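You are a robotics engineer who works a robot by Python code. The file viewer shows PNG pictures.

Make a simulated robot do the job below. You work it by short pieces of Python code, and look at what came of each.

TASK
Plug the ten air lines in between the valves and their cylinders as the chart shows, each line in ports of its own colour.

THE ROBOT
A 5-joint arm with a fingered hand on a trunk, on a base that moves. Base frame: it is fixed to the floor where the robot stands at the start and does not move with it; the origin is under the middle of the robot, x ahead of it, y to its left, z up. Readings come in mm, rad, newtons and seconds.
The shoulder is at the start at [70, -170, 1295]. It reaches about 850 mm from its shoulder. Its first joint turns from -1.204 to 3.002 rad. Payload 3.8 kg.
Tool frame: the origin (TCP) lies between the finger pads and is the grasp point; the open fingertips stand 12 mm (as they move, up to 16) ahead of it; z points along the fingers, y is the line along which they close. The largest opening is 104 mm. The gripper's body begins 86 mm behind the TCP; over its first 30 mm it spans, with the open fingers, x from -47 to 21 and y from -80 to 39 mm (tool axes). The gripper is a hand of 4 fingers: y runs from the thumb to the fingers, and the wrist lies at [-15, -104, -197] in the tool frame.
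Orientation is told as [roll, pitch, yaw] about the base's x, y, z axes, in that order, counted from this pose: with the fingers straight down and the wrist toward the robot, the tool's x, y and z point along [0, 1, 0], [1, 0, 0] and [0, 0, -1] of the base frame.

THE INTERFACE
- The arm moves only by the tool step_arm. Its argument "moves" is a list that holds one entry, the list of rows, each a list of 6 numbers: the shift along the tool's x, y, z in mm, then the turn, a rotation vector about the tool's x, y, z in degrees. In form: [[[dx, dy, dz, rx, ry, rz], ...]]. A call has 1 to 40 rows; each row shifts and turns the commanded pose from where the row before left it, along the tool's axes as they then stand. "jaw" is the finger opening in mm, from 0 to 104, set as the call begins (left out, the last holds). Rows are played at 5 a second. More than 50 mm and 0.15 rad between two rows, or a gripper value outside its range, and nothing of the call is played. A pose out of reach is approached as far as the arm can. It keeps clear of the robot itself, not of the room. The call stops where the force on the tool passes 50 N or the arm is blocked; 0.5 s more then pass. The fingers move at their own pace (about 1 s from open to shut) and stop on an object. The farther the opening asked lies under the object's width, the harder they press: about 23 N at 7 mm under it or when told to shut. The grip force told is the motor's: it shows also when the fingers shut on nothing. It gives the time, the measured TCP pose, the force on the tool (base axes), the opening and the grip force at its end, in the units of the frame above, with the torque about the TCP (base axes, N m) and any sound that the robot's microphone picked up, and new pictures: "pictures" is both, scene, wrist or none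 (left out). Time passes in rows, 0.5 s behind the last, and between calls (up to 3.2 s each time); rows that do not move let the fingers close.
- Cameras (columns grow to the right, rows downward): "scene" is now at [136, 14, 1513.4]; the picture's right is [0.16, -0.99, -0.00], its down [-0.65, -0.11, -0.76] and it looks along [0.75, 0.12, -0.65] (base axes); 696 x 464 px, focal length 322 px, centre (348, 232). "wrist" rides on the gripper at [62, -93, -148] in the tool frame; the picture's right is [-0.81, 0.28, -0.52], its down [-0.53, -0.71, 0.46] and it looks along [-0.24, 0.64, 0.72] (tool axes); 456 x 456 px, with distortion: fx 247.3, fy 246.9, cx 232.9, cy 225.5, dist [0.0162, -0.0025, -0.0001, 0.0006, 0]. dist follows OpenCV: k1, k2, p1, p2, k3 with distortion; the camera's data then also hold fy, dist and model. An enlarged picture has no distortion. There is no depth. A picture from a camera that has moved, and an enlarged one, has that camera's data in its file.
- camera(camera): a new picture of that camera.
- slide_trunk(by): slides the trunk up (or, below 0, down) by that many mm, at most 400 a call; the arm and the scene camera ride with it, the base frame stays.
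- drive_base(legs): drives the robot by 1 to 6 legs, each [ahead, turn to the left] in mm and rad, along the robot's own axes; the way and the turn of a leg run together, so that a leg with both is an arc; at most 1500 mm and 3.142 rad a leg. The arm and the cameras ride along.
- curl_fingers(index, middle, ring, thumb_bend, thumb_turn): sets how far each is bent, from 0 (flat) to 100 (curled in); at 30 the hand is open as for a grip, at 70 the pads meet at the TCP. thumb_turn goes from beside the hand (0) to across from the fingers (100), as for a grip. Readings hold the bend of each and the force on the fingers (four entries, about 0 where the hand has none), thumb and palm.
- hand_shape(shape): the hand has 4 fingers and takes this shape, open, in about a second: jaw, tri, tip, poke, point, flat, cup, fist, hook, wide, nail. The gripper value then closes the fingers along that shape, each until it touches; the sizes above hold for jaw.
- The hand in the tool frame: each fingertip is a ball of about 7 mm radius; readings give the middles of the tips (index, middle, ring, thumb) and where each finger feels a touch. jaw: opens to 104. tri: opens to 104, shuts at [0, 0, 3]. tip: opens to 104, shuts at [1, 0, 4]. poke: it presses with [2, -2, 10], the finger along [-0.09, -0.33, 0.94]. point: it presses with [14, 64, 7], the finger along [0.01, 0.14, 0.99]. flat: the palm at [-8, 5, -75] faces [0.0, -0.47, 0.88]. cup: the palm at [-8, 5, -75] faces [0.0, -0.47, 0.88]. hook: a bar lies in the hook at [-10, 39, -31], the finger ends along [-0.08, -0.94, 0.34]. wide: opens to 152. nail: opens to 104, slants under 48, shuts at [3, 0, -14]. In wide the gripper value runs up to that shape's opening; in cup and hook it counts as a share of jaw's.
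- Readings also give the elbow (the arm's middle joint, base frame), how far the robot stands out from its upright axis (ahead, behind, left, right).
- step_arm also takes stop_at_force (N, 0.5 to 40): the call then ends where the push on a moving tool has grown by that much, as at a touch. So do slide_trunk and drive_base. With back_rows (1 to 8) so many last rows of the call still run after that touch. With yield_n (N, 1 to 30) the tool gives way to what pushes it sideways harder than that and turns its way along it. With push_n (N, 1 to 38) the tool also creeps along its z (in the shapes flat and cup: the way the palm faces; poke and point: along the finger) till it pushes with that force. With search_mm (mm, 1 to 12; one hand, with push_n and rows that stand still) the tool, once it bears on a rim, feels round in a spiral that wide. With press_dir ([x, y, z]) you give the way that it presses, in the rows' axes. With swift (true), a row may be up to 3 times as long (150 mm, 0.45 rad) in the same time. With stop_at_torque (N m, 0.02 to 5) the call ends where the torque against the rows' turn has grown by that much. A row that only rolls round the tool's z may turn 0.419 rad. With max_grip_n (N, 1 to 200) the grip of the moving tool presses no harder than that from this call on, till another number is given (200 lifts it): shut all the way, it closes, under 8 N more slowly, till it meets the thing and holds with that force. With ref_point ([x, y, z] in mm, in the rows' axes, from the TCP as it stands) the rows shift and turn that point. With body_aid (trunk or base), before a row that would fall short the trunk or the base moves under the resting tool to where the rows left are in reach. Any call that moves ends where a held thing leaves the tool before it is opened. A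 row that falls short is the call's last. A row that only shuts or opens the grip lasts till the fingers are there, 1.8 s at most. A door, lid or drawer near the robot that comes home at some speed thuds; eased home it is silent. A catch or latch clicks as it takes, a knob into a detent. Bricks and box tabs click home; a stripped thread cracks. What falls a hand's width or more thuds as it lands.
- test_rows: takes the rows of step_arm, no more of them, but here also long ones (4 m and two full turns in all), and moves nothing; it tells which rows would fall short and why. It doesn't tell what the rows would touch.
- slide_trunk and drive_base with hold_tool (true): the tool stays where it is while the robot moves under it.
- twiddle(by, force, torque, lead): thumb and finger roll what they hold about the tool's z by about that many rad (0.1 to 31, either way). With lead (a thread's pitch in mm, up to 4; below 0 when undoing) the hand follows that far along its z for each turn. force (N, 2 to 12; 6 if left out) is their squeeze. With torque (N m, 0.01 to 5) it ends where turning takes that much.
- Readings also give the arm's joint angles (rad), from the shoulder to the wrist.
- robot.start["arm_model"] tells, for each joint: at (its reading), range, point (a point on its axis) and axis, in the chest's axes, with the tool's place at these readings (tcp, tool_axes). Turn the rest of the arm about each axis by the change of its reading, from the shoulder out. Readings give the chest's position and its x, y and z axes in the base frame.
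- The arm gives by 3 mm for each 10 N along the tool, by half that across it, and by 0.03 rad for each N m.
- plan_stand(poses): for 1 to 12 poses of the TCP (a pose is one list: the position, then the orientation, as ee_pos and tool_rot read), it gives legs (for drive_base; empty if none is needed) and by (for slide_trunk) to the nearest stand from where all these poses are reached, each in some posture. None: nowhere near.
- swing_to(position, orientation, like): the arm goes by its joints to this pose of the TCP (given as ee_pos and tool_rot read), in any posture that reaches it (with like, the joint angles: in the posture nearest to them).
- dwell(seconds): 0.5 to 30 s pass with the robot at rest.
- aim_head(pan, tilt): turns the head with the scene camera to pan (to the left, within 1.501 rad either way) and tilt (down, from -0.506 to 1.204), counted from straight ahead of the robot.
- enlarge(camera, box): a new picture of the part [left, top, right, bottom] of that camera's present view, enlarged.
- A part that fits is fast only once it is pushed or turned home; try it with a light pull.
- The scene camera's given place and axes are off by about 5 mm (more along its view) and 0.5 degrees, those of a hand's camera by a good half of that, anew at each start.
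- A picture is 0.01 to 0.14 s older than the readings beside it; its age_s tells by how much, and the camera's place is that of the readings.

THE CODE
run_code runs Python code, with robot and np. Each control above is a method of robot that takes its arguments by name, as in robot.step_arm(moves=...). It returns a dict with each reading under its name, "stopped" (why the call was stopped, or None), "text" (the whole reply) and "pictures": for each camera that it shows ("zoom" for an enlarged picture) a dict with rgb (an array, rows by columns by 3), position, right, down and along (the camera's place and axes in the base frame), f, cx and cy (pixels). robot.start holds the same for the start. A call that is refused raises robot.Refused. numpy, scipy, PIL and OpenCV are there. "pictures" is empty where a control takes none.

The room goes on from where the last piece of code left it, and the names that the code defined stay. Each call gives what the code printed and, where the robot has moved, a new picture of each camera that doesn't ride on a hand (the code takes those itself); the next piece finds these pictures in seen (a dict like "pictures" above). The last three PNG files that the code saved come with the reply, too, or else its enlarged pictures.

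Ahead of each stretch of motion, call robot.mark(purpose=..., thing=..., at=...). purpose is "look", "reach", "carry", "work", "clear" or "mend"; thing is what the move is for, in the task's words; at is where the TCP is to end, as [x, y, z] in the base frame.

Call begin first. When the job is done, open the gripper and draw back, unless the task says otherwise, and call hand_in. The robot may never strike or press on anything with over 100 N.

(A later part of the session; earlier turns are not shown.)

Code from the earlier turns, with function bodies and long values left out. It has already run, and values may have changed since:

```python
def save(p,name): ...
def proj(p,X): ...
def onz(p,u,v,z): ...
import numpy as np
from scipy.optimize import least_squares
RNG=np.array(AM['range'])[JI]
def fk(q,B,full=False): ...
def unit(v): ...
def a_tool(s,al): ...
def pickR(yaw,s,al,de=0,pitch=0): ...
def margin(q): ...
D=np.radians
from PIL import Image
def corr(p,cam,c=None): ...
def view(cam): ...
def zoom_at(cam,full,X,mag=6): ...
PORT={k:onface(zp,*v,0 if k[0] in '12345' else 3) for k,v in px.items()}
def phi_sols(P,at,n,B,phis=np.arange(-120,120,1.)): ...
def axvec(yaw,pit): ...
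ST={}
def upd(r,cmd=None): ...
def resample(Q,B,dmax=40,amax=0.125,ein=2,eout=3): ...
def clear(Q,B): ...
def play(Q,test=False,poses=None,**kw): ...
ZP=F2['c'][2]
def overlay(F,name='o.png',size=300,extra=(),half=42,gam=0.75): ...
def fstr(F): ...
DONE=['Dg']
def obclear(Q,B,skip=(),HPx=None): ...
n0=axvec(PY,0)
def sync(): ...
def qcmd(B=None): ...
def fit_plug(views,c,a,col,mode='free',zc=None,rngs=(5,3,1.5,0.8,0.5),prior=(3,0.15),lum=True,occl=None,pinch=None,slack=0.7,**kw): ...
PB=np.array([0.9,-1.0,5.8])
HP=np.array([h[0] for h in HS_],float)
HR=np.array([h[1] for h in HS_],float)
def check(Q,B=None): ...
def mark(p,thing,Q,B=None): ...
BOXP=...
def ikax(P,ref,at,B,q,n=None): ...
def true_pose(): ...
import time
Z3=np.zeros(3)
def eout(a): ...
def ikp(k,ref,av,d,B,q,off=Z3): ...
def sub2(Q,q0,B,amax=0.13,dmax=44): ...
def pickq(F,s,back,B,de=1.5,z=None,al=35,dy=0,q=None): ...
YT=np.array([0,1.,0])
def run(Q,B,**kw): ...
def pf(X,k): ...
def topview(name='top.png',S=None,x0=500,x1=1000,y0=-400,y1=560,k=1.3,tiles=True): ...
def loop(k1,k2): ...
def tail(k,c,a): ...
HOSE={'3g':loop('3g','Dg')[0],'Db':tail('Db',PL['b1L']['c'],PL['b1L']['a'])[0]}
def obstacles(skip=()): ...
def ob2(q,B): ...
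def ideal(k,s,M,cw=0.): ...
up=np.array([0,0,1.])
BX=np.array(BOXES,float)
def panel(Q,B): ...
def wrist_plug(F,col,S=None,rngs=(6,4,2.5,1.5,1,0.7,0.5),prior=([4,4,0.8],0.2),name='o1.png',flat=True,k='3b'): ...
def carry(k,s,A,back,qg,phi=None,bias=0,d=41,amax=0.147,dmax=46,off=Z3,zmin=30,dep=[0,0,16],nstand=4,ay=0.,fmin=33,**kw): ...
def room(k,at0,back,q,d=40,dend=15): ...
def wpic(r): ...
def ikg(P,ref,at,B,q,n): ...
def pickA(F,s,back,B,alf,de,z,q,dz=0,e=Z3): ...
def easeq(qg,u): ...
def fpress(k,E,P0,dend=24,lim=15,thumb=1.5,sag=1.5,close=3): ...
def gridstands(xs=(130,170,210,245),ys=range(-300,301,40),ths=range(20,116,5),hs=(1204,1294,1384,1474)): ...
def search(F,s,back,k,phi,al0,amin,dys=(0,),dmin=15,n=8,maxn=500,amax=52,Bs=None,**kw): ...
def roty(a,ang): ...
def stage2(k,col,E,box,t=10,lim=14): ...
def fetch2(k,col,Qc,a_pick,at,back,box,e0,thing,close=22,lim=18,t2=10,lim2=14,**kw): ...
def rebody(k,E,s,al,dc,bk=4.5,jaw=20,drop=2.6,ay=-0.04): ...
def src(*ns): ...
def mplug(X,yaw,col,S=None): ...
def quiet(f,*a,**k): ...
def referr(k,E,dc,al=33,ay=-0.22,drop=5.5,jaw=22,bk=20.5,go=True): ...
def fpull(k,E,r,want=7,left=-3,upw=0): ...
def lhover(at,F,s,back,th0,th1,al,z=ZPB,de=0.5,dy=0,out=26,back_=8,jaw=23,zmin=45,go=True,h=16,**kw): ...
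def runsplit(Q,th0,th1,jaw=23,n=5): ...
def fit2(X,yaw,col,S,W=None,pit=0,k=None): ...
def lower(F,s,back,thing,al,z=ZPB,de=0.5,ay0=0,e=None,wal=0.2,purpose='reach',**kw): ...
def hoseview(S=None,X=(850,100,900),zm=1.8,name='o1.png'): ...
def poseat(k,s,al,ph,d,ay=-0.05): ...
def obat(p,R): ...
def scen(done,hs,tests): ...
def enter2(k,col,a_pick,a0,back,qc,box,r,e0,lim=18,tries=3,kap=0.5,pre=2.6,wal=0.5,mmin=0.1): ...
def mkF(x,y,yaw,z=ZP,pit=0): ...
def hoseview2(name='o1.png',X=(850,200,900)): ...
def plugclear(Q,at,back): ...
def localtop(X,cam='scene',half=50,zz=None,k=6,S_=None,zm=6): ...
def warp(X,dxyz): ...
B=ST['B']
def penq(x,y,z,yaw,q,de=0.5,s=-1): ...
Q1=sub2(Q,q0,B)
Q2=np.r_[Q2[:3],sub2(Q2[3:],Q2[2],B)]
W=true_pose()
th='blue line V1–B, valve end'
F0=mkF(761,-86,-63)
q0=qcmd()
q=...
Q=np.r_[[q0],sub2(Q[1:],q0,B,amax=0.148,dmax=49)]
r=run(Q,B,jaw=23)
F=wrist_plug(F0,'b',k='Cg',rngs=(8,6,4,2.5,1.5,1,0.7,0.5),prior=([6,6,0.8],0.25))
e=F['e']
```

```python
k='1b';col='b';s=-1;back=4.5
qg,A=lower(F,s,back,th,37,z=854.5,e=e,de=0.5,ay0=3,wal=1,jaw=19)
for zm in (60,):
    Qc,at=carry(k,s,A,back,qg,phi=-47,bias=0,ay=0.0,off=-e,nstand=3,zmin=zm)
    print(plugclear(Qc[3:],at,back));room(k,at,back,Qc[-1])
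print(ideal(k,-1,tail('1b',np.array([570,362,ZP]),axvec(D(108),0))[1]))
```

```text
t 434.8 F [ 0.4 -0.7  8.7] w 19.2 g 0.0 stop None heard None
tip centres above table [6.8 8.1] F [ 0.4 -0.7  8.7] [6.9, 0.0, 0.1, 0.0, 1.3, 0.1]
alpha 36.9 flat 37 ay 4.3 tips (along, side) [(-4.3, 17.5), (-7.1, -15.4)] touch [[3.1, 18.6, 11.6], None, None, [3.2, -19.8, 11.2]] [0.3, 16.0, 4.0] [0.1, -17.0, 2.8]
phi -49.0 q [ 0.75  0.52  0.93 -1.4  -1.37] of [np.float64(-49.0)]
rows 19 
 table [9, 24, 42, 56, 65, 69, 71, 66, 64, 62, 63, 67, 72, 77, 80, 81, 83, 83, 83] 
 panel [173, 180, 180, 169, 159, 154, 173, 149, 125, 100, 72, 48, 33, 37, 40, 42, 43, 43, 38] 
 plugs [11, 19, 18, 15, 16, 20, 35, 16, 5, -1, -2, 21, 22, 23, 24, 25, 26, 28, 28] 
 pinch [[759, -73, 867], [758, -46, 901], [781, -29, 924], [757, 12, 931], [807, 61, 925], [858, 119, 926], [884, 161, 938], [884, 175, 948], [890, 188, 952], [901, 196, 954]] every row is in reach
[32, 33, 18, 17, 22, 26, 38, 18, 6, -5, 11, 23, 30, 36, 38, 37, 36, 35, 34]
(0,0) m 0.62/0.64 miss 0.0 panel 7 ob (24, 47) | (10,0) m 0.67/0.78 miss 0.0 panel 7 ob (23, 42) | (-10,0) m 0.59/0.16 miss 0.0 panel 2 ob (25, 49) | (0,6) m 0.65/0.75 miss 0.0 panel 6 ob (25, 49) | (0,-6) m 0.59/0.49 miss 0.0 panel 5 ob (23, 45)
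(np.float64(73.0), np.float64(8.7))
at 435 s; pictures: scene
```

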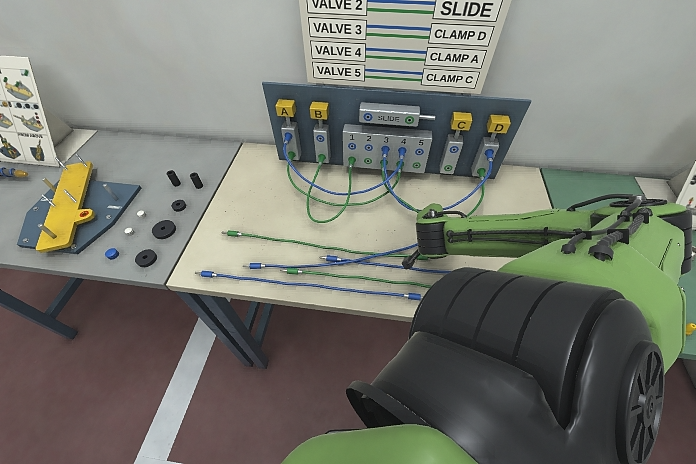

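```python
from scipy.interpolate import CubicSpline
from scipy.spatial.transform import Rotation as Rot, Slerp
def viapath(qa,qb,pts,B=None,n=60,u0=0.04,u1=0.93):
    B=ST['B'] if B is None else B;pa,Ra=fk(qa,B);pb,Rb=fk(qb,B);P=np.r_[[pa+Ra@PB],np.array(pts,float),[pb+Rb@PB]];t=np.r_[0,np.cumsum(np.linalg.norm(np.diff(P,axis=0),axis=1)**0.8)];t/=t[-1]
    X=CubicSpline(t,P,bc_type='natural')(np.linspace(0,1,n));L=np.r_[0,np.cumsum(np.linalg.norm(np.diff(X,axis=0),axis=1))];w=np.clip((L/L[-1]-u0)/(u1-u0),0,1);Rs=Slerp([0,1],Rot.from_matrix([Ra,Rb]))(w).as_matrix();Q=[qa]
    for x,R_,w_ in zip(X[1:],Rs[1:],w[1:]):
        ql=qa+(qb-qa)*w_;qp=Q[-1]
        def f(q):
            p,R=fk(q,B);return np.r_[(p+R@PB-x),Rot.from_matrix(R@R_.T).as_rotvec()*25,(q[3:]-ql[3:])*2,np.clip(0.08-(q-RNG[:,0]),0,None)*300,np.clip(0.08-(RNG[:,1]-q),0,None)*300]
        Q.append(least_squares(f,qp).x)
    Q=np.array(Q);Q+=np.linspace(0,1,n)[:,None]**6*(qb-Q[-1]);return Q
def carry2(k,s,A,back,qg,pts,phi=None,bias=0,d=41,amax=0.147,dmax=46,off=Z3,nstand=3,ay=0.,**kw):
    B=ST['B'];at=unit(a_tool(s,D(A+bias))+[0,ay,0]);ct=PB+back*at
    sols=phi_sols(PORT[k]-(d+20)*n0,a_tool(s,D(A+bias)),n0,B);ph,q=min(sols,key=lambda s_:abs(s_[0]-phi))
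    qi=ikp(k,ct,at,d,B,q,off);print('phi',ph,'q',qi.round(2),'of',[s_[0] for s_ in sols]);p,R=fk(qg,B);pi_,Ri=fk(qi,B)
    Qd=viapath(qg,qi,[p+R@PB+[0,0,13]+unit(np.array(pts[0])-p)*4]+list(pts),**kw);Q=sub2(resample(Qd,B,dmax=dmax,amax=amax,ein=2,eout=2),qg,B,amax=0.149,dmax=49.5);z,f,e=clear(Q,B)
    print('rows',len(Q),'\n table',z.round().astype(int).tolist(),'\n panel',panel(Q,B).round().astype(int).tolist(),'\n hand',obclear(Q,B).min(1).round().astype(int).tolist(),'\n plug',plugclear(Q,at,back),'\n pinch',[(fk(q,B)[0]+fk(q,B)[1]@PB).round().astype(int).tolist() for q in Q[::2]],'max dq',np.abs(np.diff(Q,axis=0)).max(0).round(2),play(Q,test=True).strip())
    return np.r_[[qg]*nstand,Q],at
Qc,at=carry2(k,s,A,back,qg,[(752,-10,915),(770,80,960),(820,160,974),(868,190,962)],phi=-47,bias=-3,ay=0.0,off=-e)
```

```text
phi -49.0 q [ 0.8   0.52  0.86 -1.41 -1.35] of [np.float64(-49.0)]
rows 17 
 table [9, 28, 41, 50, 58, 66, 75, 84, 92, 99, 104, 107, 103, 95, 88, 85, 84] 
 panel [172, 176, 181, 182, 182, 181, 177, 172, 165, 154, 140, 123, 101, 80, 60, 44, 37] 
 hand [9, 17, 22, 25, 31, 38, 42, 47, 48, 40, 28, 24, 24, 26, 30, 30, 28] 
 plug [33, 29, 21, 26, 32, 38, 44, 48, 50, 46, 36, 34, 34, 45, 45, 37, 34] 
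 pinch [[760, -73, 868], [754, -39, 899], [752, -5, 918], [755, 31, 937], [766, 71, 956], [789, 119, 971], [829, 168, 972], [877, 192, 960], [901, 196, 954]] max dq [0.13 0.07 0.19 0.08 0.19] every row is in reach
at 435 s; pictures: scene
```

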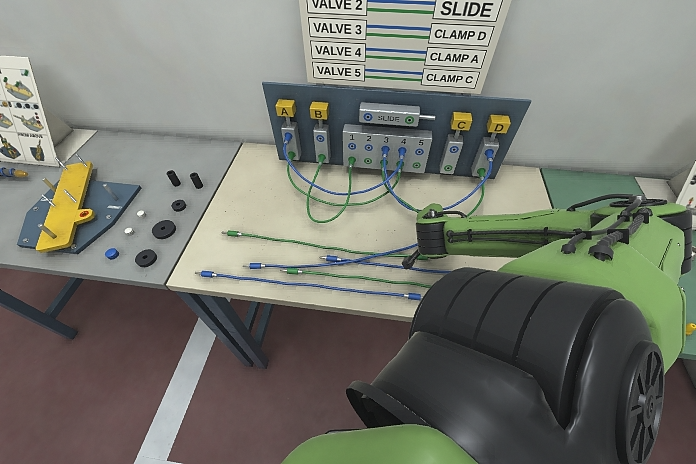

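```python
Qc,at=carry2(k,s,A,back,qg,[(764,-52,915),(795,12,968),(838,90,992),(874,162,980)],phi=-47,bias=-3,ay=0.0,off=-e)
```

```text
phi -49.0 q [ 0.8   0.52  0.86 -1.41 -1.35] of [np.float64(-49.0)]
rows 18 
 table [8, 29, 55, 71, 81, 89, 96, 103, 109, 115, 119, 121, 121, 117, 109, 97, 88, 84] 
 panel [172, 173, 174, 171, 166, 161, 155, 146, 136, 124, 113, 100, 87, 76, 62, 49, 40, 37] 
 hand [9, 14, 18, 27, 34, 40, 44, 45, 44, 37, 33, 31, 35, 46, 50, 43, 33, 28] 
 plug [32, 30, 21, 31, 40, 45, 48, 52, 53, 53, 51, 42, 40, 41, 50, 55, 41, 34] 
 pinch [[760, -74, 866], [764, -53, 913], [773, -28, 940], [785, -6, 957], [800, 21, 972], [820, 57, 986], [845, 104, 992], [871, 157, 982], [896, 191, 959]] max dq [0.12 0.1  0.19 0.08 0.19] every row is in reach
at 435 s; pictures: scene
```

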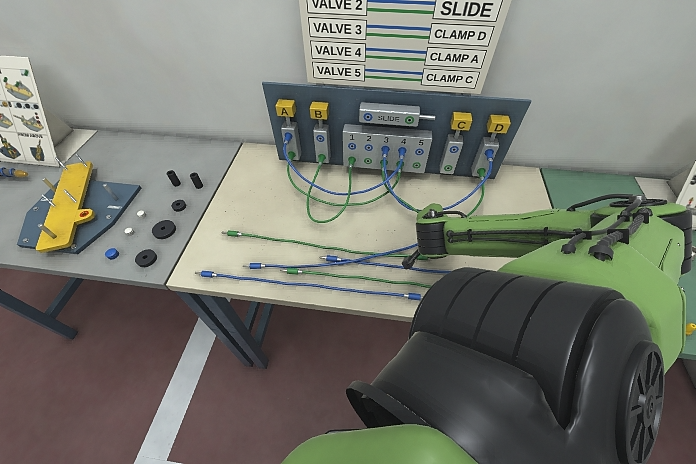

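```python
def att(Q,at):
    o=[]
    for q in Q:
        R=fk(q,ST['B'])[1];a=R@at;ed=R@eout(at);o.append((int(np.degrees(np.arctan2(a[1],a[0]))),int(np.degrees(np.arcsin(a[2]))),int(np.degrees(np.arcsin(R[2,1])))))
    return o
print('yaw,pitch,roll',att(Qc[3:],at))
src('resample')
```

```text
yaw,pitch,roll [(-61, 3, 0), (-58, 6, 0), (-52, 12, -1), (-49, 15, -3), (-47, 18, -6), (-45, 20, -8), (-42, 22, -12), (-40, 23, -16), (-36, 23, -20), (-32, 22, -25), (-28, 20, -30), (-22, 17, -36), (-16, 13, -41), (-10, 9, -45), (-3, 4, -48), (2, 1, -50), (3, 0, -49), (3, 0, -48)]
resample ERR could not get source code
at 435 s; pictures: none, as the robot has not moved
```

```python
Qc[:3]=easeq(qg,0.7)
E=fetch2(k,col,Qc,a_tool(s,D(A)),at,back,BOXP,e,th)
```

```text
t 439.4 F [-0.4 -0.2 -0.3] w 4.8 g 10.5 stop None heard None
  look n 64/64 ports 2 tip depth -11.7 off [-4.1  1.2] dir -2.5 1.9 | alpha 34.3 out 0.9 along 4.4 y -0.8 ay -3
   e [-1.4  1.4  0.4] drift -2.5 turn 3.1 tilt 0.4 tip now [14.7 -3.4  1.6] rows 4
  t 441.5 F [-0.5 -1.2 -0.5] w 0.1 g 13.1 stop stopped in row 4: the held thing left the tool; the commanded pose is now the measured one heard None
at 442 s; pictures: scene, o1.png
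```

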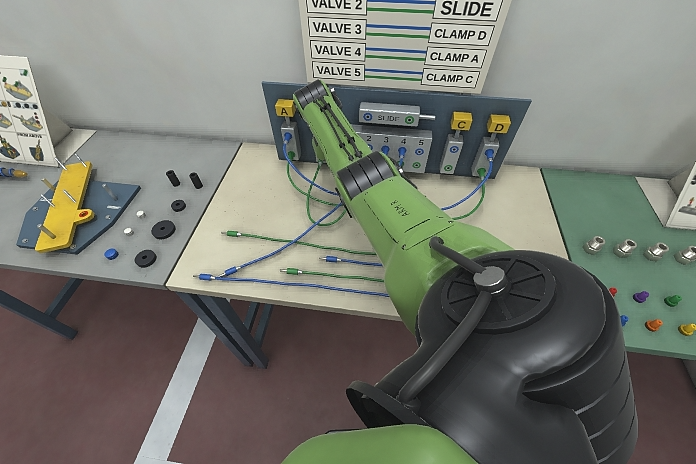

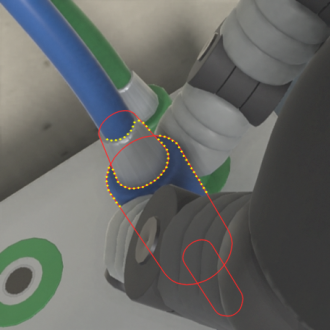

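```python
upd(ST['r']);sync()
W=true_pose();save(W,'w.png');z=zoom_at('wrist',W,PORT[k]-30*n0-25*up,2);save(z,'o1.png');S=topview();print(pf(ST['p']+ST['R']@PB,k).round(1))
```

```text
sync: meas-cmd [-0.8  0.3  0.3] [1. 3. 1.]
[28.2  1.5 -0.6]
at 442 s; pictures: scene, w.png, o1.png, top.png
```

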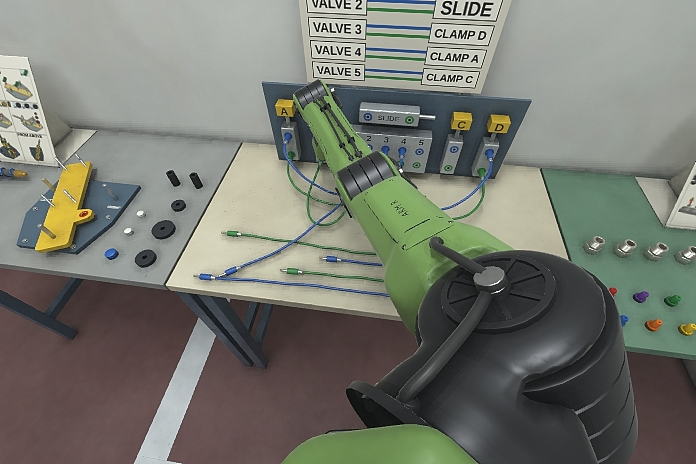

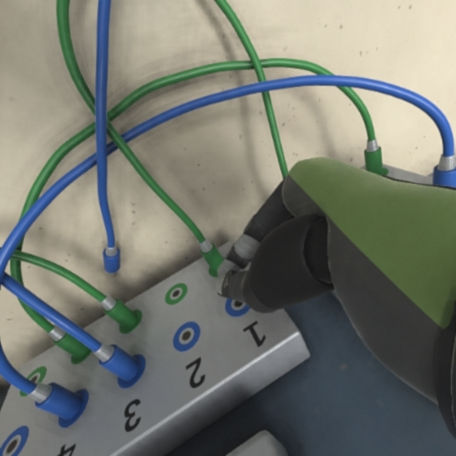

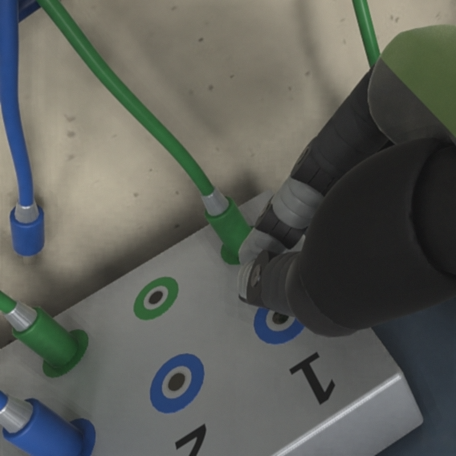

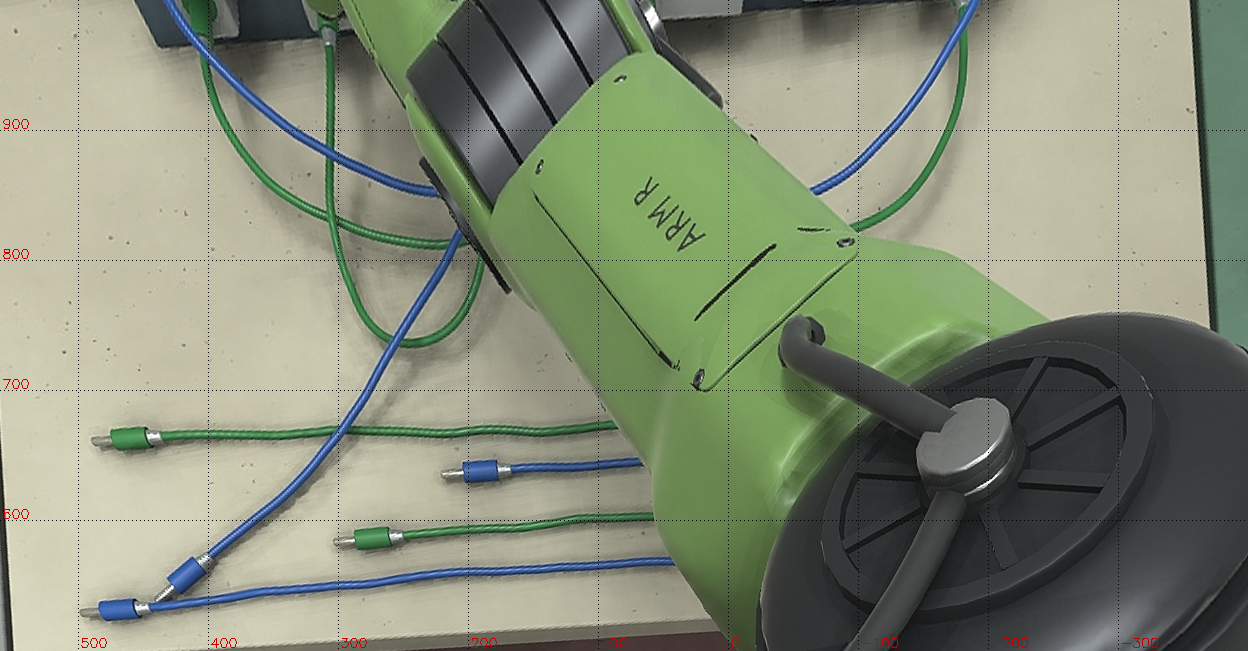

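```python
pc=corr(W,'wrist');print(pc['position'])
for zz in (857,870,885): print(zz,onz(pc,111,260,zz).round(1),onz(pc,109,245,zz+6).round(1))
res=[]
for zz,pit in ((860,-15),(868,-30),(880,-30)):
    X=onz(pc,111,260,zz);z=zoom_at('wrist',W,X,5)
    G_=fit_plug([('wrist',z)],X,axvec(D(-25),D(pit)),'b',rngs=(6,4,2.5,1.5,1,0.7,0.5),prior=([8,8,8],0.4));print(fstr(G_),'tip z',(G_['c']+31*G_['a']).round(1));res.append(G_)
overlay(res[1],'o1.png',420)
```

```text
[ 792.403  202.06  1083.139]
857 [916.5 111.6 857. ] [898.2 121.6 863. ]
870 [909.4 116.8 870. ] [892.  126.3 876. ]
885 [901.2 122.8 885. ] [884.7 131.8 891. ]
c [911.2 116.7 866.9] yaw -31.4 pit -23.2 n [151] med [0.07] tip z [935.6 101.9 854.7]
c [911.1 116.8 867.1] yaw -31.4 pit -23.2 n [150] med [0.07] tip z [935.5 102.  854.9]
c [911.  116.8 867.3] yaw -31.4 pit -23.3 n [151] med [0.07] tip z [935.3 102.  855.1]
at 442 s; pictures: o1.png
```

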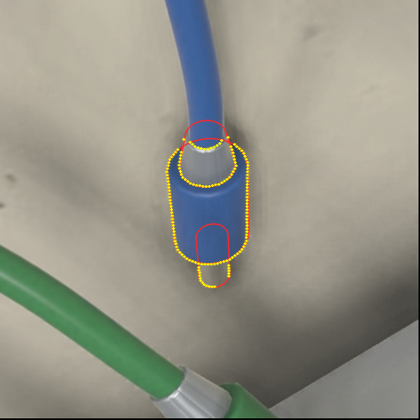

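```python
Fd=res[1];B=ST['B']
for h in (1317,1290,1265):
    B1=B.copy();B1[3]=h
    print(h,[(x,y,yw,[float(a_) for a_,q_ in pickq(mkF(x,y,yw),-1,1.5,B1,0.5,854.5,42)]) for x,y,yw in ((745,0,-60),(745,0,-70),(745,0,-85),(735,40,-60),(735,40,-75),(730,80,-60),(730,80,-80))],'elbow',clear([pickq(mkF(745,0,-70),-1,1.5,B1,0.5,854.5,42)[0][1]],B1)[2].round())
    print('   ',[(al,[(float(ph),q_.round(1).tolist()) for ph,q_ in phi_sols(PORT[k]-35*n0,a_tool(-1,D(al)),n0,B1)]) for al in (43,)])
# hose points seen in the wrist picture
for uv in ((108,240),(104,215),(102,185),(101,150),(102,110),(103,60),(105,5)): print(uv,[onz(pc,*uv,zz).round().astype(int).tolist() for zz in (880,900,920)])
```

```text
1317 [(745, 0, -60, [32.0]), (745, 0, -70, [31.1]), (745, 0, -85, [29.2]), (735, 40, -60, [28.5]), (735, 40, -75, [25.3]), (730, 80, -60, [25.0]), (730, 80, -80, [18.8])] elbow [252.]
    [(43, [(-49.0, [0.7, 0.5, 1.0, -1.3, -1.4])])]
1290 [(745, 0, -60, [35.6]), (745, 0, -70, [34.5]), (745, 0, -85, [32.3]), (735, 40, -60, [31.6]), (735, 40, -75, [28.3]), (730, 80, -60, [27.5]), (730, 80, -80, [21.5])] elbow [232.]
    [(43, [(-50.0, [0.7, 0.6, 1.0, -1.4, -1.4])])]
1265 [(745, 0, -60, [38.9]), (745, 0, -70, [37.5]), (745, 0, -85, [34.9]), (735, 40, -60, [34.4]), (735, 40, -75, [30.8]), (730, 80, -60, [29.9]), (730, 80, -80, [23.7])] elbow [213.]
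    [(43, [(-51.0, [0.7, 0.6, 1.1, -1.5, -1.5]), (-19.0, [-1.1, 2.3, 1.3, -0.1, 1.3]), (55.0, [0.1, 0.9, 0.9, 0.7, 0.5])])]
(108, 240) [[885, 130, 880], [876, 137, 900], [867, 144, 920]]
(104, 215) [[864, 140, 880], [857, 146, 900], [850, 152, 920]]
(102, 185) [[843, 152, 880], [838, 157, 900], [833, 162, 920]]
(101, 150) [[820, 166, 880], [818, 170, 900], [815, 173, 920]]
(102, 110) [[798, 181, 880], [798, 184, 900], [797, 186, 920]]
(103, 60) [[774, 198, 880], [776, 198, 900], [778, 199, 920]]
(105, 5) [[751, 214, 880], [755, 213, 900], [759, 212, 920]]
at 442 s; pictures: none, as the robot has not moved
```

```python
def airq(P,a,s,als,B,phis=np.arange(-70,71,1.),ref=None):
    o=[]
    for al in als:
        at_=a_tool(s,D(al))
        for ph,q in phi_sols(P,at_,a,B,phis):
            q=ikax(P,PB if ref is None else ref,at_,B,q,a)
            if margin(q)>0.1: o.append((al,float(ph),q))
    return o
for sdist,P in ((42,np.array([878,136.5,884.])),(58,np.array([866,142,891.]))):
    for al,ph,q in airq(P,axvec(D(-30),D(-26)),-1,(35,42,50,58),B): print(sdist,al,ph,q.round(2),ob2(q,B),panel([q],B).round(),clear([q],B)[0].round())
print([(x,y,yw,[float(a_) for a_,q_ in pickq(mkF(x,y,yw),-1,1.5,B,0.5,854.5,42)]) for x,y,yw in ((745,-90,-75),(745,-110,-75),(745,-125,-75),(755,-110,-68),(735,-110,-85))])
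```

```text
42 35 36.0 [-0.15  0.91  1.31 -0.13  0.93] (19, -4) [52.] [17.]
42 42 32.0 [-0.13  0.9   1.37 -0.3   0.81] (23, -4) [54.] [18.]
42 50 26.0 [-0.09  0.86  1.42 -0.47  0.62] (30, -7) [55.] [19.]
42 58 -59.0 [ 0.99  0.54  0.28 -1.26 -1.29] (14, -9) [48.] [14.]
42 58 18.0 [-0.03  0.81  1.44 -0.63  0.38] (37, -7) [55.] [21.]
58 35 35.0 [-0.19  0.93  1.39 -0.19  0.96] (30, 2) [63.] [25.]
58 42 31.0 [-0.16  0.91  1.45 -0.36  0.82] (36, 0) [65.] [25.]
58 50 25.0 [-0.11  0.87  1.49 -0.53  0.63] (41, 0) [67.] [27.]
58 58 -63.0 [ 0.92  0.52  0.44 -1.39 -1.29] (25, -4) [60.] [20.]
58 58 18.0 [-0.05  0.82  1.51 -0.68  0.39] (47, -6) [67.] [28.]
[(745, -90, -75, [39.5]), (745, -110, -75, [41.3]), (745, -125, -75, [42.6]), (755, -110, -68, [40.0]), (735, -110, -85, [42.4])]
at 442 s; pictures: none, as the robot has not moved
```

```python
Ph=np.array([866,142,891.]);ah=axvec(D(-30),D(-26));ath=a_tool(-1,D(44));e=np.array([-0.4,1.8,0.2])
qp=ikax(Ph-e,PB,ath,B,np.array([-0.16,0.91,1.45,-0.36,0.82]),ah);p,R=fk(qp,B);eo=R@eout(ath);print(eo.round(2),qp.round(2))
qh=ikax(Ph-e-20*eo,PB,ath,B,qp,ah)
Qd=viapath(qcmd(),qh,[(895,195,960),(862,170,965),(855,138,935)],u0=0.05,u1=0.85);Q=sub2(resample(Qd,B,amax=0.145,ein=2,eout=2),qcmd(),B,amax=0.149,dmax=49);check(Q);print(panel(Q,B).round())
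```

```text
[-0.09  0.61 -0.79] [-0.16  0.91  1.46 -0.4   0.78]
rows 17 
 table [85, 88, 91, 95, 99, 101, 103, 104, 104, 100, 96, 91, 85, 76, 65, 52, 41] 
 face [22, 27, 35, 42, 49, 56, 63, 70, 74, 76, 78, 80, 81, 80, 76, 70, 64] 
 plugs [26, 30, 35, 38, 42, 45, 49, 44, 36, 29, 23, 18, 12, 2, -9, -8, -2] 
 elbow 221.0 every row is in reach
[25. 32. 37. 42. 49. 57. 64. 71. 74. 76. 78. 80. 81. 80. 76. 70. 64.]
at 442 s; pictures: scene
```

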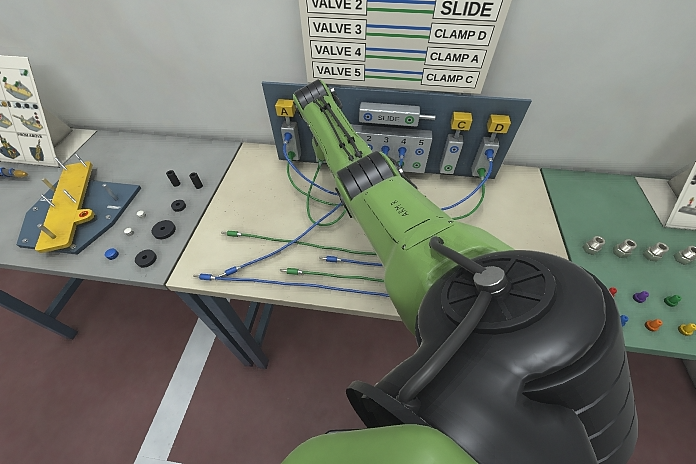

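```python
def who(q,B=None,n=2):
    p,R=fk(q,ST['B'] if B is None else B);P,Rr=obstacles();X=p+HP@R.T;d=np.linalg.norm(X[:,None]-P[None],axis=2)-np.reshape(HR,(-1,1))-Rr[None];o=[]
    for i in np.argsort(d.min(1))[:n]: j=d[i].argmin();o.append((int(i),X[i].round().astype(int).tolist(),P[j].round().astype(int).tolist(),int(d[i,j])))
    return o
for q in list(Q[-4:])+[qp]: print(who(q))
for pts in ([(895,192,962),(880,165,962),(878,145,935)],[(895,192,962),(885,160,958),(880,142,930)]):
    qh=ikax(Ph-e+np.array([8,-1,20]),PB,ath,B,qp,ah)
    Qd=viapath(qcmd(),qh,pts,u0=0.05,u1=0.8);Q=sub2(resample(Qd,B,amax=0.145,ein=2,eout=2),qcmd(),B,amax=0.149,dmax=49);check(Q)
    for q in Q[-3:]: print(who(q))
```

```text
[(10, [829, 120, 949], [831, 113, 938], 0), (1, [845, 129, 934], [831, 113, 938], 10)]
[(10, [831, 115, 938], [831, 113, 938], -11), (1, [847, 124, 924], [831, 113, 938], 12)]
[(10, [836, 110, 925], [831, 113, 938], 0), (6, [855, 101, 955], [844, 96, 942], 6)]
[(6, [861, 98, 944], [857, 89, 939], 0), (5, [879, 113, 950], [876, 98, 947], 3)]
[(10, [840, 120, 899], [831, 112, 888], 2), (11, [816, 107, 923], [831, 113, 938], 4)]
rows 16 
 table [86, 88, 92, 95, 98, 101, 103, 104, 103, 99, 94, 89, 81, 72, 58, 45] 
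 face [22, 24, 29, 34, 38, 42, 47, 51, 52, 54, 55, 56, 56, 55, 56, 58] 
 plugs [27, 29, 34, 38, 41, 43, 45, 48, 44, 38, 32, 24, 15, 6, -7, -11] 
 elbow 226.0 every row is in reach
[(11, [826, 113, 967], [831, 113, 938], 11), (10, [852, 125, 944], [831, 113, 938], 11)]
[(11, [826, 108, 954], [831, 113, 938], 0), (6, [869, 111, 960], [876, 98, 947], 7)]
[(11, [824, 106, 942], [831, 113, 938], -7), (6, [867, 108, 948], [876, 98, 947], 1)]
rows 16 
 table [86, 88, 92, 95, 97, 99, 101, 102, 101, 97, 93, 87, 80, 71, 58, 45] 
 face [22, 24, 29, 33, 37, 40, 43, 46, 47, 48, 49, 51, 51, 52, 54, 58] 
 plugs [27, 30, 34, 38, 40, 42, 44, 45, 40, 36, 31, 23, 15, 6, -6, -11] 
 elbow 227.0 every row is in reach
[(11, [830, 111, 966], [831, 113, 938], 10), (10, [855, 124, 944], [831, 113, 938], 13)]
[(11, [827, 107, 954], [831, 113, 938], 0), (6, [870, 110, 960], [876, 98, 947], 6)]
[(11, [824, 106, 942], [831, 113, 938], -7), (6, [867, 108, 948], [876, 98, 947], 1)]
at 442 s; pictures: scene
```

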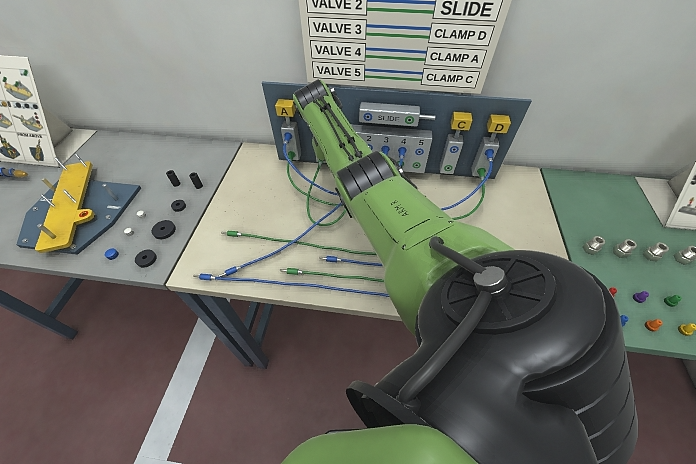

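```python
from scipy.ndimage import map_coordinates
def hue(z,col):
    x=z['rgb'].astype(float);return (x[...,2]-x[...,0])/(x.sum(2)+30) if col=='b' else (x[...,1]-(x[...,0]+x[...,2])/2)/(x.sum(2)+30)
def samp(z,cam,P,col):
    u=proj(corr(z,cam),np.asarray(P,float).reshape(-1,3));return map_coordinates(hue(z,col),[u[:,1],u[:,0]],order=1,cval=-1).reshape(np.shape(P)[:-1])
def tri_hose(views,X,t,col,rad=18,step=0.5):
    t=unit(np.array(t,float));u=unit(np.cross(up,t));v=np.cross(t,u);g=np.arange(-rad,rad+.1,step);P=np.array(X,float)+g[:,None,None]*u+g[None,:,None]*v
    m=np.ones(P.shape[:2],bool)
    for cam,z in views: m&=samp(z,cam,P,col)>(0.12 if col=='b' else 0.1)
    if not m.any(): return None
    from scipy.ndimage import label
    lb,n=label(m);C=[P[lb==i+1].mean(0) for i in range(n)];i=np.argmin([np.linalg.norm(c-X) for c in C]);return C[i],int((lb==i+1).sum())
W=view('wrist');S=view('scene');vs=[('scene',zoom_at('scene',S,np.array([760,210,900.]),5)),('wrist',W)]
for X in ((755,213,900),(765,206,902),(776,198,905),(790,189,910)): print(X,tri_hose(vs,X,(0.8,-0.55,0.25),'b'))
save(vs[0][1],'o1.png')
```

```text
(755, 213, 900) (array([755.447, 212.015, 896.403]), 189)
(765, 206, 902) (array([765.18 , 204.968, 899.153]), 209)
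(776, 198, 905) (array([776.529, 197.458, 902.114]), 204)
(790, 189, 910) None
at 442 s; pictures: o1.png
```

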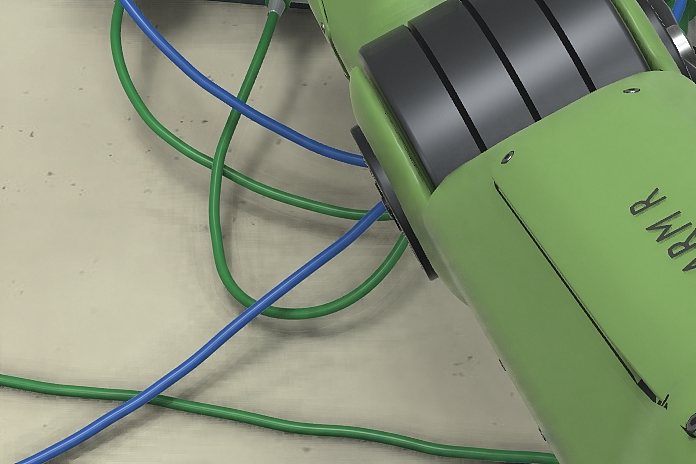

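```python
X=loop('4b','Ab')[0];w=np.exp(-((X[:,1]-175)/95)**2)*np.sin(np.linspace(0,np.pi,len(X)))**1.0;HOSE['4b']=X+w[:,None]*np.array([8,0,-29])
X=loop('Bg','1g')[0];i=np.arange(len(X));HOSE['Bg']=X+(np.exp(-((i-15)/3.)**2))[:,None]*np.array([0,2,24])
hoseview2(X=(850,180,900))
for sdist,P,pt in ((42,np.array([878,137,882.]),-22),(58,np.array([864,144,888.]),-22),(75,np.array([848,153,894.]),-20)):
    for al,ph,q in airq(P,axvec(D(-30),D(pt)),-1,(35,45,52,58,65),B,phis=np.arange(-80,71,1.)): print(sdist,al,ph,q.round(2),who(q),panel([q],B).round(),clear([q],B)[0].round())
```

```text
42 35 33.0 [-0.15  0.9   1.32 -0.17  0.84] [(9, [830, 93, 967], [847, 96, 933], -1), (8, [884, 112, 964], [896, 105, 952], 2)] [53.] [16.]
42 45 27.0 [-0.1   0.87  1.4  -0.4   0.63] [(11, [827, 106, 914], [835, 113, 924], -3), (10, [852, 117, 890], [831, 112, 888], 7)] [55.] [17.]
42 52 20.0 [-0.05  0.83  1.43 -0.55  0.44] [(11, [825, 111, 916], [835, 113, 924], -5), (10, [851, 119, 892], [831, 112, 888], 8)] [56.] [19.]
42 58 -58.0 [ 0.84  0.53  0.53 -1.33 -1.22] [(8, [882, 219, 909], [890, 196, 910], 7), (5, [891, 180, 896], [890, 196, 910], 9)] [48.] [12.]
42 58 14.0 [-0.    0.79  1.44 -0.67  0.25] [(11, [825, 116, 919], [835, 113, 924], -5), (3, [874, 178, 917], [869, 191, 911], 2)] [56.] [20.]
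42 65 -61.0 [ 0.71  0.53  0.75 -1.37 -1.27] [(9, [839, 208, 953], [849, 186, 912], 8), (5, [885, 182, 895], [890, 196, 910], 9)] [54.] [10.]
42 65 3.0 [ 0.07  0.74  1.43 -0.79 -0.02] [(11, [825, 121, 922], [826, 131, 915], -6), (3, [871, 184, 907], [869, 191, 911], -4)] [57.] [23.]
58 35 32.0 [-0.18  0.92  1.4  -0.24  0.86] [(10, [839, 122, 894], [831, 112, 888], 0), (11, [816, 105, 917], [835, 113, 924], 3)] [66.] [22.]
58 45 26.0 [-0.13  0.87  1.48 -0.47  0.64] [(10, [838, 124, 897], [831, 112, 888], 3), (11, [813, 113, 921], [835, 113, 924], 4)] [69.] [23.]
58 52 -57.0 [ 0.92  0.52  0.42 -1.36 -1.16] [(5, [882, 186, 901], [890, 196, 910], 3), (4, [866, 182, 893], [869, 191, 911], 7)] [56.] [18.]
58 52 20.0 [-0.07  0.83  1.5  -0.62  0.44] [(11, [812, 118, 923], [826, 131, 915], 2), (10, [838, 126, 899], [831, 112, 888], 5)] [69.] [25.]
58 58 -59.0 [ 0.79  0.52  0.65 -1.43 -1.2 ] [(5, [877, 188, 901], [869, 191, 911], 1), (7, [829, 213, 902], [806, 214, 905], 6)] [62.] [17.]
58 58 13.0 [-0.01  0.78  1.51 -0.73  0.24] [(11, [811, 123, 925], [826, 131, 915], 1), (3, [860, 186, 922], [849, 186, 912], 2)] [69.] [26.]
58 65 -61.0 [ 0.67  0.52  0.85 -1.45 -1.25] [(5, [871, 189, 901], [869, 191, 911], -1), (7, [821, 209, 899], [806, 214, 905], 0)] [67.] [16.]
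58 65 2.0 [ 0.06  0.73  1.49 -0.86 -0.04] [(3, [857, 192, 913], [849, 186, 912], -3), (11, [811, 129, 928], [826, 131, 915], 1)] [70.] [29.]
75 35 30.0 [-0.2   0.92  1.5  -0.34  0.82] [(10, [824, 131, 901], [826, 131, 915], 0), (6, [843, 120, 930], [835, 113, 924], 1)] [82.] [28.]
75 45 -55.0 [ 0.97  0.51  0.38 -1.4  -1.06] [(5, [870, 193, 907], [869, 191, 911], -8), (4, [855, 190, 899], [849, 186, 912], 1)] [62.] [24.]
75 45 23.0 [-0.13  0.86  1.56 -0.57  0.58] [(10, [822, 133, 904], [826, 131, 915], -1), (2, [851, 172, 919], [849, 186, 912], 3)] [85.] [30.]
75 52 -57.0 [ 0.8   0.5   0.67 -1.49 -1.11] [(5, [865, 195, 907], [869, 191, 911], -5), (4, [850, 191, 898], [849, 186, 912], 1)] [73.] [23.]
75 52 16.0 [-0.07  0.8   1.58 -0.72  0.36] [(10, [822, 135, 906], [826, 131, 915], -2), (2, [850, 176, 916], [849, 186, 912], -1)] [85.] [31.]
75 58 -57.0 [ 0.69  0.5   0.86 -1.51 -1.13] [(7, [813, 222, 907], [806, 214, 905], -5), (5, [861, 196, 908], [869, 191, 911], -1)] [77.] [23.]
75 58 9.0 [-0.    0.75  1.57 -0.84  0.14] [(2, [849, 180, 912], [849, 186, 912], -5), (10, [822, 136, 908], [826, 131, 915], -3)] [85.] [33.]
75 65 -57.0 [ 0.57  0.51  1.05 -1.49 -1.14] [(7, [806, 219, 905], [806, 214, 905], -11), (5, [856, 197, 909], [849, 186, 912], 0)] [83.] [22.]
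75 65 -3.0 [ 0.09  0.69  1.54 -0.98 -0.17] [(10, [823, 138, 912], [826, 131, 915], -5), (2, [847, 183, 905], [849, 186, 912], -4)] [86.] [36.]
at 442 s; pictures: o1.png
```

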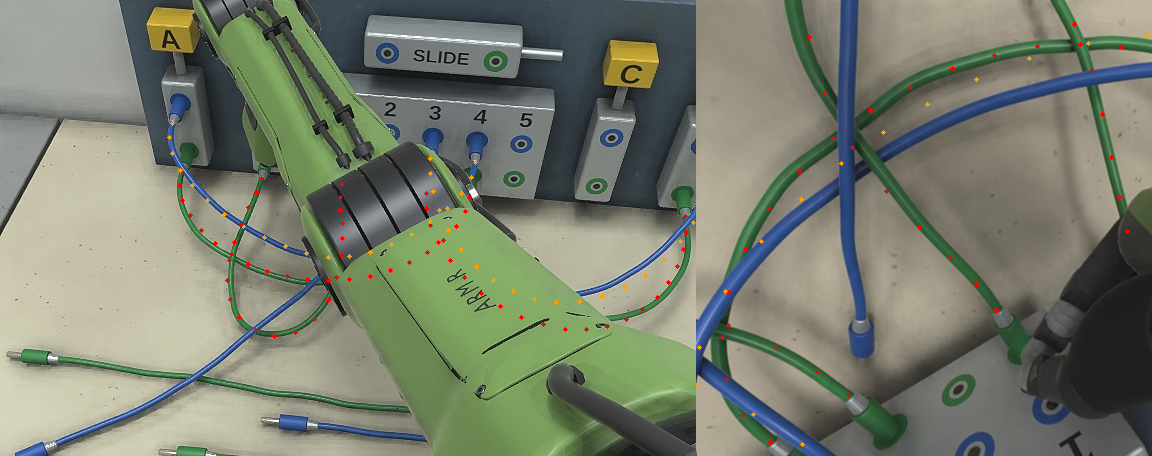

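```python
print(BX.round().tolist(),pf(Fd['c'],'3g').round())
X=HOSE['4b'];w=np.exp(-((X[:,1]-215)/110)**2);HOSE['4b']=X+w[:,None]*np.array([11,0,4])
Fd['c']=Fd['c']+np.array([0.3,-0.2,-0.8])
for sd in (4,7,10):
    P=Fd['c']-sd*Fd['a']
    for al,ph,q in airq(P,Fd['a'],-1,(56,60,64,68,72),B,phis=np.arange(-85,-10,1.)):
        p,R=fk(q,B);print(sd,al,ph,q.round(2),who(q),ob2(q,B),panel([q],B).round(),clear([q],B)[0].round(),'y',R[:,1].round(2))
```

```text
[[[-36.0, 0.0], [-116.0, 116.0], [884.0, 992.0]], [[-36.0, 0.0], [-125.0, 82.0], [1029.0, 1067.0]], [[-80.0, -33.0], [-330.0, 330.0], [850.0, 1100.0]], [[-200.0, -42.0], [-300.0, 300.0], [1090.0, 1500.0]], [[-36.0, 0.0], [-289.0, -251.0], [884.0, 1014.0]], [[-38.0, 2.0], [-291.0, -249.0], [1030.0, 1070.0]], [[-36.0, 0.0], [-199.0, -161.0], [884.0, 1014.0]], [[-38.0, 2.0], [-201.0, -159.0], [1030.0, 1070.0]], [[-36.0, 0.0], [161.0, 199.0], [884.0, 1014.0]], [[-38.0, 2.0], [159.0, 201.0], [1030.0, 1070.0]], [[-36.0, 0.0], [251.0, 289.0], [884.0, 1014.0]], [[-38.0, 2.0], [249.0, 291.0], [1030.0, 1070.0]]] [ 41.   9. -40.]
4 68 -59.0 [ 0.81  0.56  0.49 -1.16 -1.33] [(9, [867, 187, 940], [869, 191, 911], -9), (10, [899, 118, 901], [896, 104, 906], 1)] (1, -21) [26.] [-4.] y [-0.03  0.61 -0.79]
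4 72 -62.0 [ 0.74  0.56  0.6  -1.19 -1.37] [(9, [861, 186, 937], [849, 186, 912], -11), (10, [898, 118, 900], [896, 104, 906], 1)] (7, -18) [29.] [-6.] y [-0.06  0.58 -0.81]
7 68 -60.0 [ 0.8   0.56  0.51 -1.18 -1.33] [(9, [865, 189, 941], [869, 191, 911], -8), (8, [898, 202, 895], [890, 196, 910], 1)] (3, -19) [28.] [-3.] y [-0.03  0.6  -0.8 ]
7 72 -62.0 [ 0.73  0.56  0.63 -1.21 -1.37] [(9, [859, 188, 938], [849, 186, 912], -11), (8, [891, 202, 892], [890, 196, 910], 2)] (10, -19) [32.] [-5.] y [-0.06  0.58 -0.82]
10 64 -57.0 [ 0.87  0.56  0.4  -1.16 -1.28] [(9, [869, 191, 945], [869, 191, 911], -4), (8, [902, 203, 899], [916, 200, 907], -1)] (0, -21) [27.] [-0.] y [-0.01  0.63 -0.78]
10 68 -60.0 [ 0.79  0.56  0.54 -1.2  -1.32] [(9, [863, 191, 942], [869, 191, 911], -7), (8, [895, 203, 896], [890, 196, 910], 0)] (6, -16) [30.] [-2.] y [-0.04  0.6  -0.8 ]
10 72 -63.0 [ 0.72  0.56  0.65 -1.23 -1.37] [(9, [856, 189, 939], [849, 186, 912], -10), (8, [889, 203, 893], [890, 196, 910], 1)] (12, -19) [34.] [-4.] y [-0.06  0.57 -0.82]
at 442 s; pictures: none, as the robot has not moved
```

```python
Ph=np.array([877,134.5,882.5]);ah=axvec(D(-27),D(-22));out=[];t0=time.time()
Fg4R=mkF(686,-24,-84);Fb5R=mkF(577,-14,-85);Fpl=mkF(742,-100,-78)
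for lab,B1,mc in gridstands(xs=(130,170,210,245),ys=range(-180,261,40),ths=range(80,121,5),hs=(1384,1474)):
    s_=[x for x in airq(Ph,ah,-1,(38,),B1,phis=np.arange(-34,-3,2.)) if margin(x[2])>0.2]
    if not s_: continue
    a_=[float(x[0]) for x in pickq(Fpl,-1,1.5,B1,0.5,854.5,44) if margin(x[1])>0.15]
    ins=[(float(ph),round(margin(q),2)) for ph,q in phi_sols(PORT['1b']-30*n0,a_tool(-1,D(42)),n0,B1,np.arange(-55,-10,3.))]
    out.append((B1,s_[0],a_,ins,mc))
print(len(out),round(time.time()-t0))
for B1,s_,a_,ins,mc in out:
    if a_ and ins and 38<a_[0]<52: print(B1[:2].round(),round(np.degrees(B1[2])),B1[3],'phi',s_[1],ob2(s_[2],B1),'pick',a_,'ins',ins,'g4R',[float(x[0]) for x in pickq(Fg4R,-1,1.5,B1,0.5,854.5,44)],'2g',[float(ph) for ph,q in phi_sols(PORT['2g']-30*n0,a_tool(-1,D(42)),n0,B1,np.arange(-45,0,3.))],round(mc,2))
```

```text
56 10
[210. -60.] 110 1474.0 phi -8.0 (29, 0) pick [42.8] ins [(-25.0, np.float64(0.11))] g4R [62.5] 2g [-24.0] 1.32
[ 245. -100.] 110 1474.0 phi -8.0 (29, 0) pick [40.7] ins [(-22.0, np.float64(0.11))] g4R [56.9] 2g [-24.0] 1.32
at 442 s; pictures: none, as the robot has not moved
```

```python
for B1,s_,a_,ins,mc in out:
    if ins and ins[0][1]>0.15: print(B1[:2].round(),round(np.degrees(B1[2])),int(B1[3]),'phi',s_[1],s_[2].round(1),ob2(s_[2],B1),'pick',[[float(x[0]) for x in pickq(mkF(*P_),-1,1.5,B1,0.5,854.5,44) if margin(x[1])>0.15] for P_ in ((742,-100,-78),(745,-20,-70),(745,20,-62),(740,-20,-90))],'ins',[(a,float(b)) for a,b in ins],round(mc,2))
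```

```text
[ 210. -140.] 120 1474 phi -4.0 [-0.8  0.8  0.5  0.2  1.4] (28, -3) pick [[], [62.3], [50.0], []] ins [(-19.0, 0.22)] 0.91
[ 210. -100.] 110 1474 phi -4.0 [-0.8  0.9  0.8  0.1  1.4] (28, -2) pick [[56.4], [39.6], [], []] ins [(-19.0, 0.21)] 1.13
[210. -60.] 105 1474 phi -6.0 [-0.8  0.9  0.9  0.1  1.3] (28, -1) pick [[], [], [], [64.8]] ins [(-22.0, 0.19)] 1.36
[210. -20.] 95 1474 phi -4.0 [-0.8  1.   1.  -0.   1.2] (28, -3) pick [[], [], [], [50.9]] ins [(-19.0, 0.3)] 1.76
[210. -20.] 100 1474 phi -6.0 [-0.9  1.   0.9  0.   1.3] (28, -1) pick [[], [], [], [59.5]] ins [(-22.0, 0.17)] 1.72
[210.  20.] 95 1474 phi -6.0 [-0.9  1.   1.   0.   1.2] (29, -1) pick [[], [], [], [52.4]] ins [(-22.0, 0.17)] 1.38
[210.  60.] 90 1474 phi -6.0 [-0.8  1.   1.   0.1  1.1] (28, -1) pick [[], [], [], [42.2]] ins [(-25.0, 0.19)] 1.01
[210. 100.] 85 1474 phi -6.0 [-0.8  1.   1.   0.1  1.1] (28, -2) pick [[], [], [], []] ins [(-25.0, 0.21)] 0.77
[210. 140.] 80 1474 phi -4.0 [-0.8  1.   1.   0.1  1. ] (28, -2) pick [[], [], [], []] ins [(-25.0, 0.24)] 0.59
[ 245. -140.] 110 1474 phi -4.0 [-0.8  1.   1.  -0.1  1.4] (28, -2) pick [[52.5], [32.0], [], []] ins [(-16.0, 0.23)] 1.2
[ 245. -100.] 105 1474 phi -6.0 [-0.9  1.   1.1 -0.1  1.4] (28, -2) pick [[], [], [], [61.4]] ins [(-19.0, 0.22)] 1.36
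[245. -60.] 100 1474 phi -6.0 [-0.9  1.   1.1 -0.1  1.3] (28, -1) pick [[], [], [], [54.6]] ins [(-19.0, 0.21)] 1.57
[245. -20.] 95 1474 phi -6.0 [-0.9  1.   1.2 -0.1  1.2] (28, -1) pick [[], [], [], [45.0]] ins [(-22.0, 0.23)] 1.77
[245.  20.] 90 1474 phi -6.0 [-0.9  1.   1.2 -0.1  1.2] (28, -1) pick [[], [], [], []] ins [(-22.0, 0.24)] 1.43
[245.  60.] 85 1474 phi -6.0 [-0.9  1.   1.2 -0.1  1.1] (28, -1) pick [[], [], [], []] ins [(-22.0, 0.25)] 1.14
[245. 100.] 80 1474 phi -4.0 [-0.8  1.   1.2 -0.1  1. ] (28, -2) pick [[], [], [], []] ins [(-22.0, 0.28)] 0.92
[245. 140.] 80 1474 phi -8.0 [-0.9  1.   1.2 -0.   1. ] (29, 1) pick [[], [], [], []] ins [(-28.0, 0.17)] 0.8
at 442 s; pictures: none, as the robot has not moved
```

```python
HRf=np.reshape(HR,-1)*1.
def densehand(jaw=20):
    H_=HP.astype(float).copy();d=(jaw-20)/2
    for i,w in ((0,1),(2,0.8),(3,0.5)): H_[i,1]+=d*w
    for i,w in ((1,1),(10,0.85),(11,0.5)): H_[i,1]-=d*w
    P=[H_];R_=[HRf]
    for i,j in ((0,2),(2,3),(3,7),(1,10),(10,11),(11,12),(4,5),(5,6),(5,8),(4,7),(7,8),(7,9),(8,9),(6,9)):
        u=np.linspace(0,1,6)[1:-1,None];P.append(H_[i]*(1-u)+H_[j]*u);R_.append(HRf[i]*(1-u[:,0])+HRf[j]*u[:,0])
    return np.concatenate(P),np.concatenate(R_)
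def pen(q,B,jaw=20):
    Hd,Rd=densehand(jaw);p,R=fk(q,B);X=p+Hd@R.T;o={}
    for kk,P in HOSE.items():
        P=np.concatenate([P[:-1]*(1-u)+P[1:]*u for u in (0,0.25,0.5,0.75)]);d=np.linalg.norm(X[:,None]-P[None],axis=2)-Rd[:,None]-3;o[kk]=int(d.min())
    P=np.array([PORT[kk]-d*n0 for kk in DONE for d in (3,7,13,19,26,31)]);o['pl']=int((np.linalg.norm(X[:,None]-P[None],axis=2)-Rd[:,None]-np.tile([7,7,7,7,5,4],len(DONE))).min());return {a:b for a,b in o.items() if b<12}
for h in (1317,1400,1474):
    for t in (58.6,70,80,90,100):
        B1=np.r_[B[:2],D(t),h]
        print(h,t,[(al,ph,round(float(margin(q)),1),pen(q,B1,15)) for al,ph,q in airq(Ph,ah,-1,(36,50),B1,phis=np.arange(-40,45,2.))])
```

```text
1317 58.6 [(36, 34.0, 1.0, {'3g': 3, '4g': -5, '3b': -15, '4b': -19}), (50, 24.0, 1.0, {'4g': 0, '3b': 2, '4b': -7})]
1317 70 [(36, 16.0, 0.5, {'3g': 8, '4g': 6, '3b': -8, '4b': -10}), (50, 12.0, 0.6, {'4g': 6, '3b': 7, '4b': -8, 'Bg': 8})]
1317 80 []
1317 90 []
1317 100 []
1400 58.6 [(36, 38.0, 0.9, {'3g': 2, '4g': -7, '3b': -15, '4b': -20}), (50, 22.0, 1.1, {'4g': 0, '3b': 3, '4b': -5})]
1400 70 [(36, 24.0, 0.9, {'3g': 8, '4g': 1, '3b': -12, '4b': -7}), (50, 14.0, 0.9, {'4g': 5, '3b': 6, '4b': -7, 'Bg': 9})]
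1400 80 [(36, 12.0, 0.6, {'3g': 8, '4g': 8, '3b': -6, '4b': -13}), (50, 6.0, 0.6, {'4g': 10, '3b': 10, '4b': -14, 'Bg': 3})]
1400 90 [(36, 2.0, 0.4, {'3g': 9, '3b': 0, '4b': -10, 'Bg': 8}), (50, -4.0, 0.3, {'4b': -11, 'Bg': -2})]
1400 100 [(36, -2.0, 0.3, {'3g': 9, '3b': 3, '4b': -5, 'Bg': 4}), (50, -10.0, 0.1, {'4b': -4, 'Bg': -6})]
1474 58.6 [(50, 22.0, 0.5, {'4g': 0, '3b': 3, '4b': -5})]
1474 70 [(50, 14.0, 0.7, {'4g': 5, '3b': 6, '4b': -7, 'Bg': 9})]
1474 80 [(50, 8.0, 0.6, {'4g': 9, '3b': 9, '4b': -12, 'Bg': 5})]
1474 90 [(50, 2.0, 0.6, {'4b': -15, 'Bg': 2})]
1474 100 []
at 442 s; pictures: none, as the robot has not moved
```

```python
Ph=np.array([880.5,133,881.]);ah=axvec(D(-27),D(-20));ath=a_tool(-1,D(56));e=np.array([-0.4,1.8,0.2])
qp=ikax(Ph-e,PB,ath,B,np.array([-0.03,0.8,1.44,-0.6,0.35]),ah);p,R=fk(qp,B);eo=R@eout(ath);print(eo.round(2),R[:,1].round(2),qp.round(2),pen(qp,B,18))
qh=ikax(Ph-e-9*eo,PB,ath,B,qp,ah)
Qd=viapath(qcmd(),qh,[(900,192,962),(886,160,960),(883,138,930)],u0=0.05,u1=0.75);Q=sub2(resample(Qd,B,amax=0.145,ein=2,eout=2),qcmd(),B,amax=0.149,dmax=49);okk=check(Q);print(panel(Q,B).round(),[pen(q,B,18) for q in Q[-5:]])
th='blue line V1–B (lift its fallen plug out by the hose)'
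if okk and panel(Q,B).min()>15:
    mark('mend',th,Q);r=run(Q,B,jaw=18)
    if r['stopped'] and 'left the tool' in r['stopped']: sync();r=run(sub2(Q,qcmd(),B,amax=0.149,dmax=49),B,jaw=18)
    W=true_pose();save(W,'w.png');z=zoom_at('wrist',W,Ph,3);save(z,'o1.png')
```

```text
[-0.17  0.39 -0.91] [0.52 0.82 0.25] [-0.05  0.82  1.43 -0.56  0.29] {'3g': 11, '4g': 0, '3b': 8, '4b': -3, 'Bg': 9}
rows 14 
 table [86, 90, 94, 96, 98, 98, 97, 95, 92, 84, 73, 61, 39, 26] 
 face [21, 26, 32, 37, 41, 45, 48, 49, 50, 51, 52, 52, 52, 53] 
 plugs [27, 31, 34, 36, 37, 39, 37, 30, 26, 22, 15, 4, -12, -5] 
 elbow 225.0 every row is in reach
[25. 30. 34. 37. 41. 45. 48. 49. 50. 51. 52. 52. 52. 53.] [{}, {}, {'4b': 1}, {'3g': 8, '3b': 4, '4b': -13}, {'3g': 7, '4g': 4, '3b': 3, '4b': -5}]
  t 445.0 F [ 0.6 -1.2  2.1] w 17.1 g 0.1 stop None heard None
at 445 s; pictures: scene, w.png, o1.png
```

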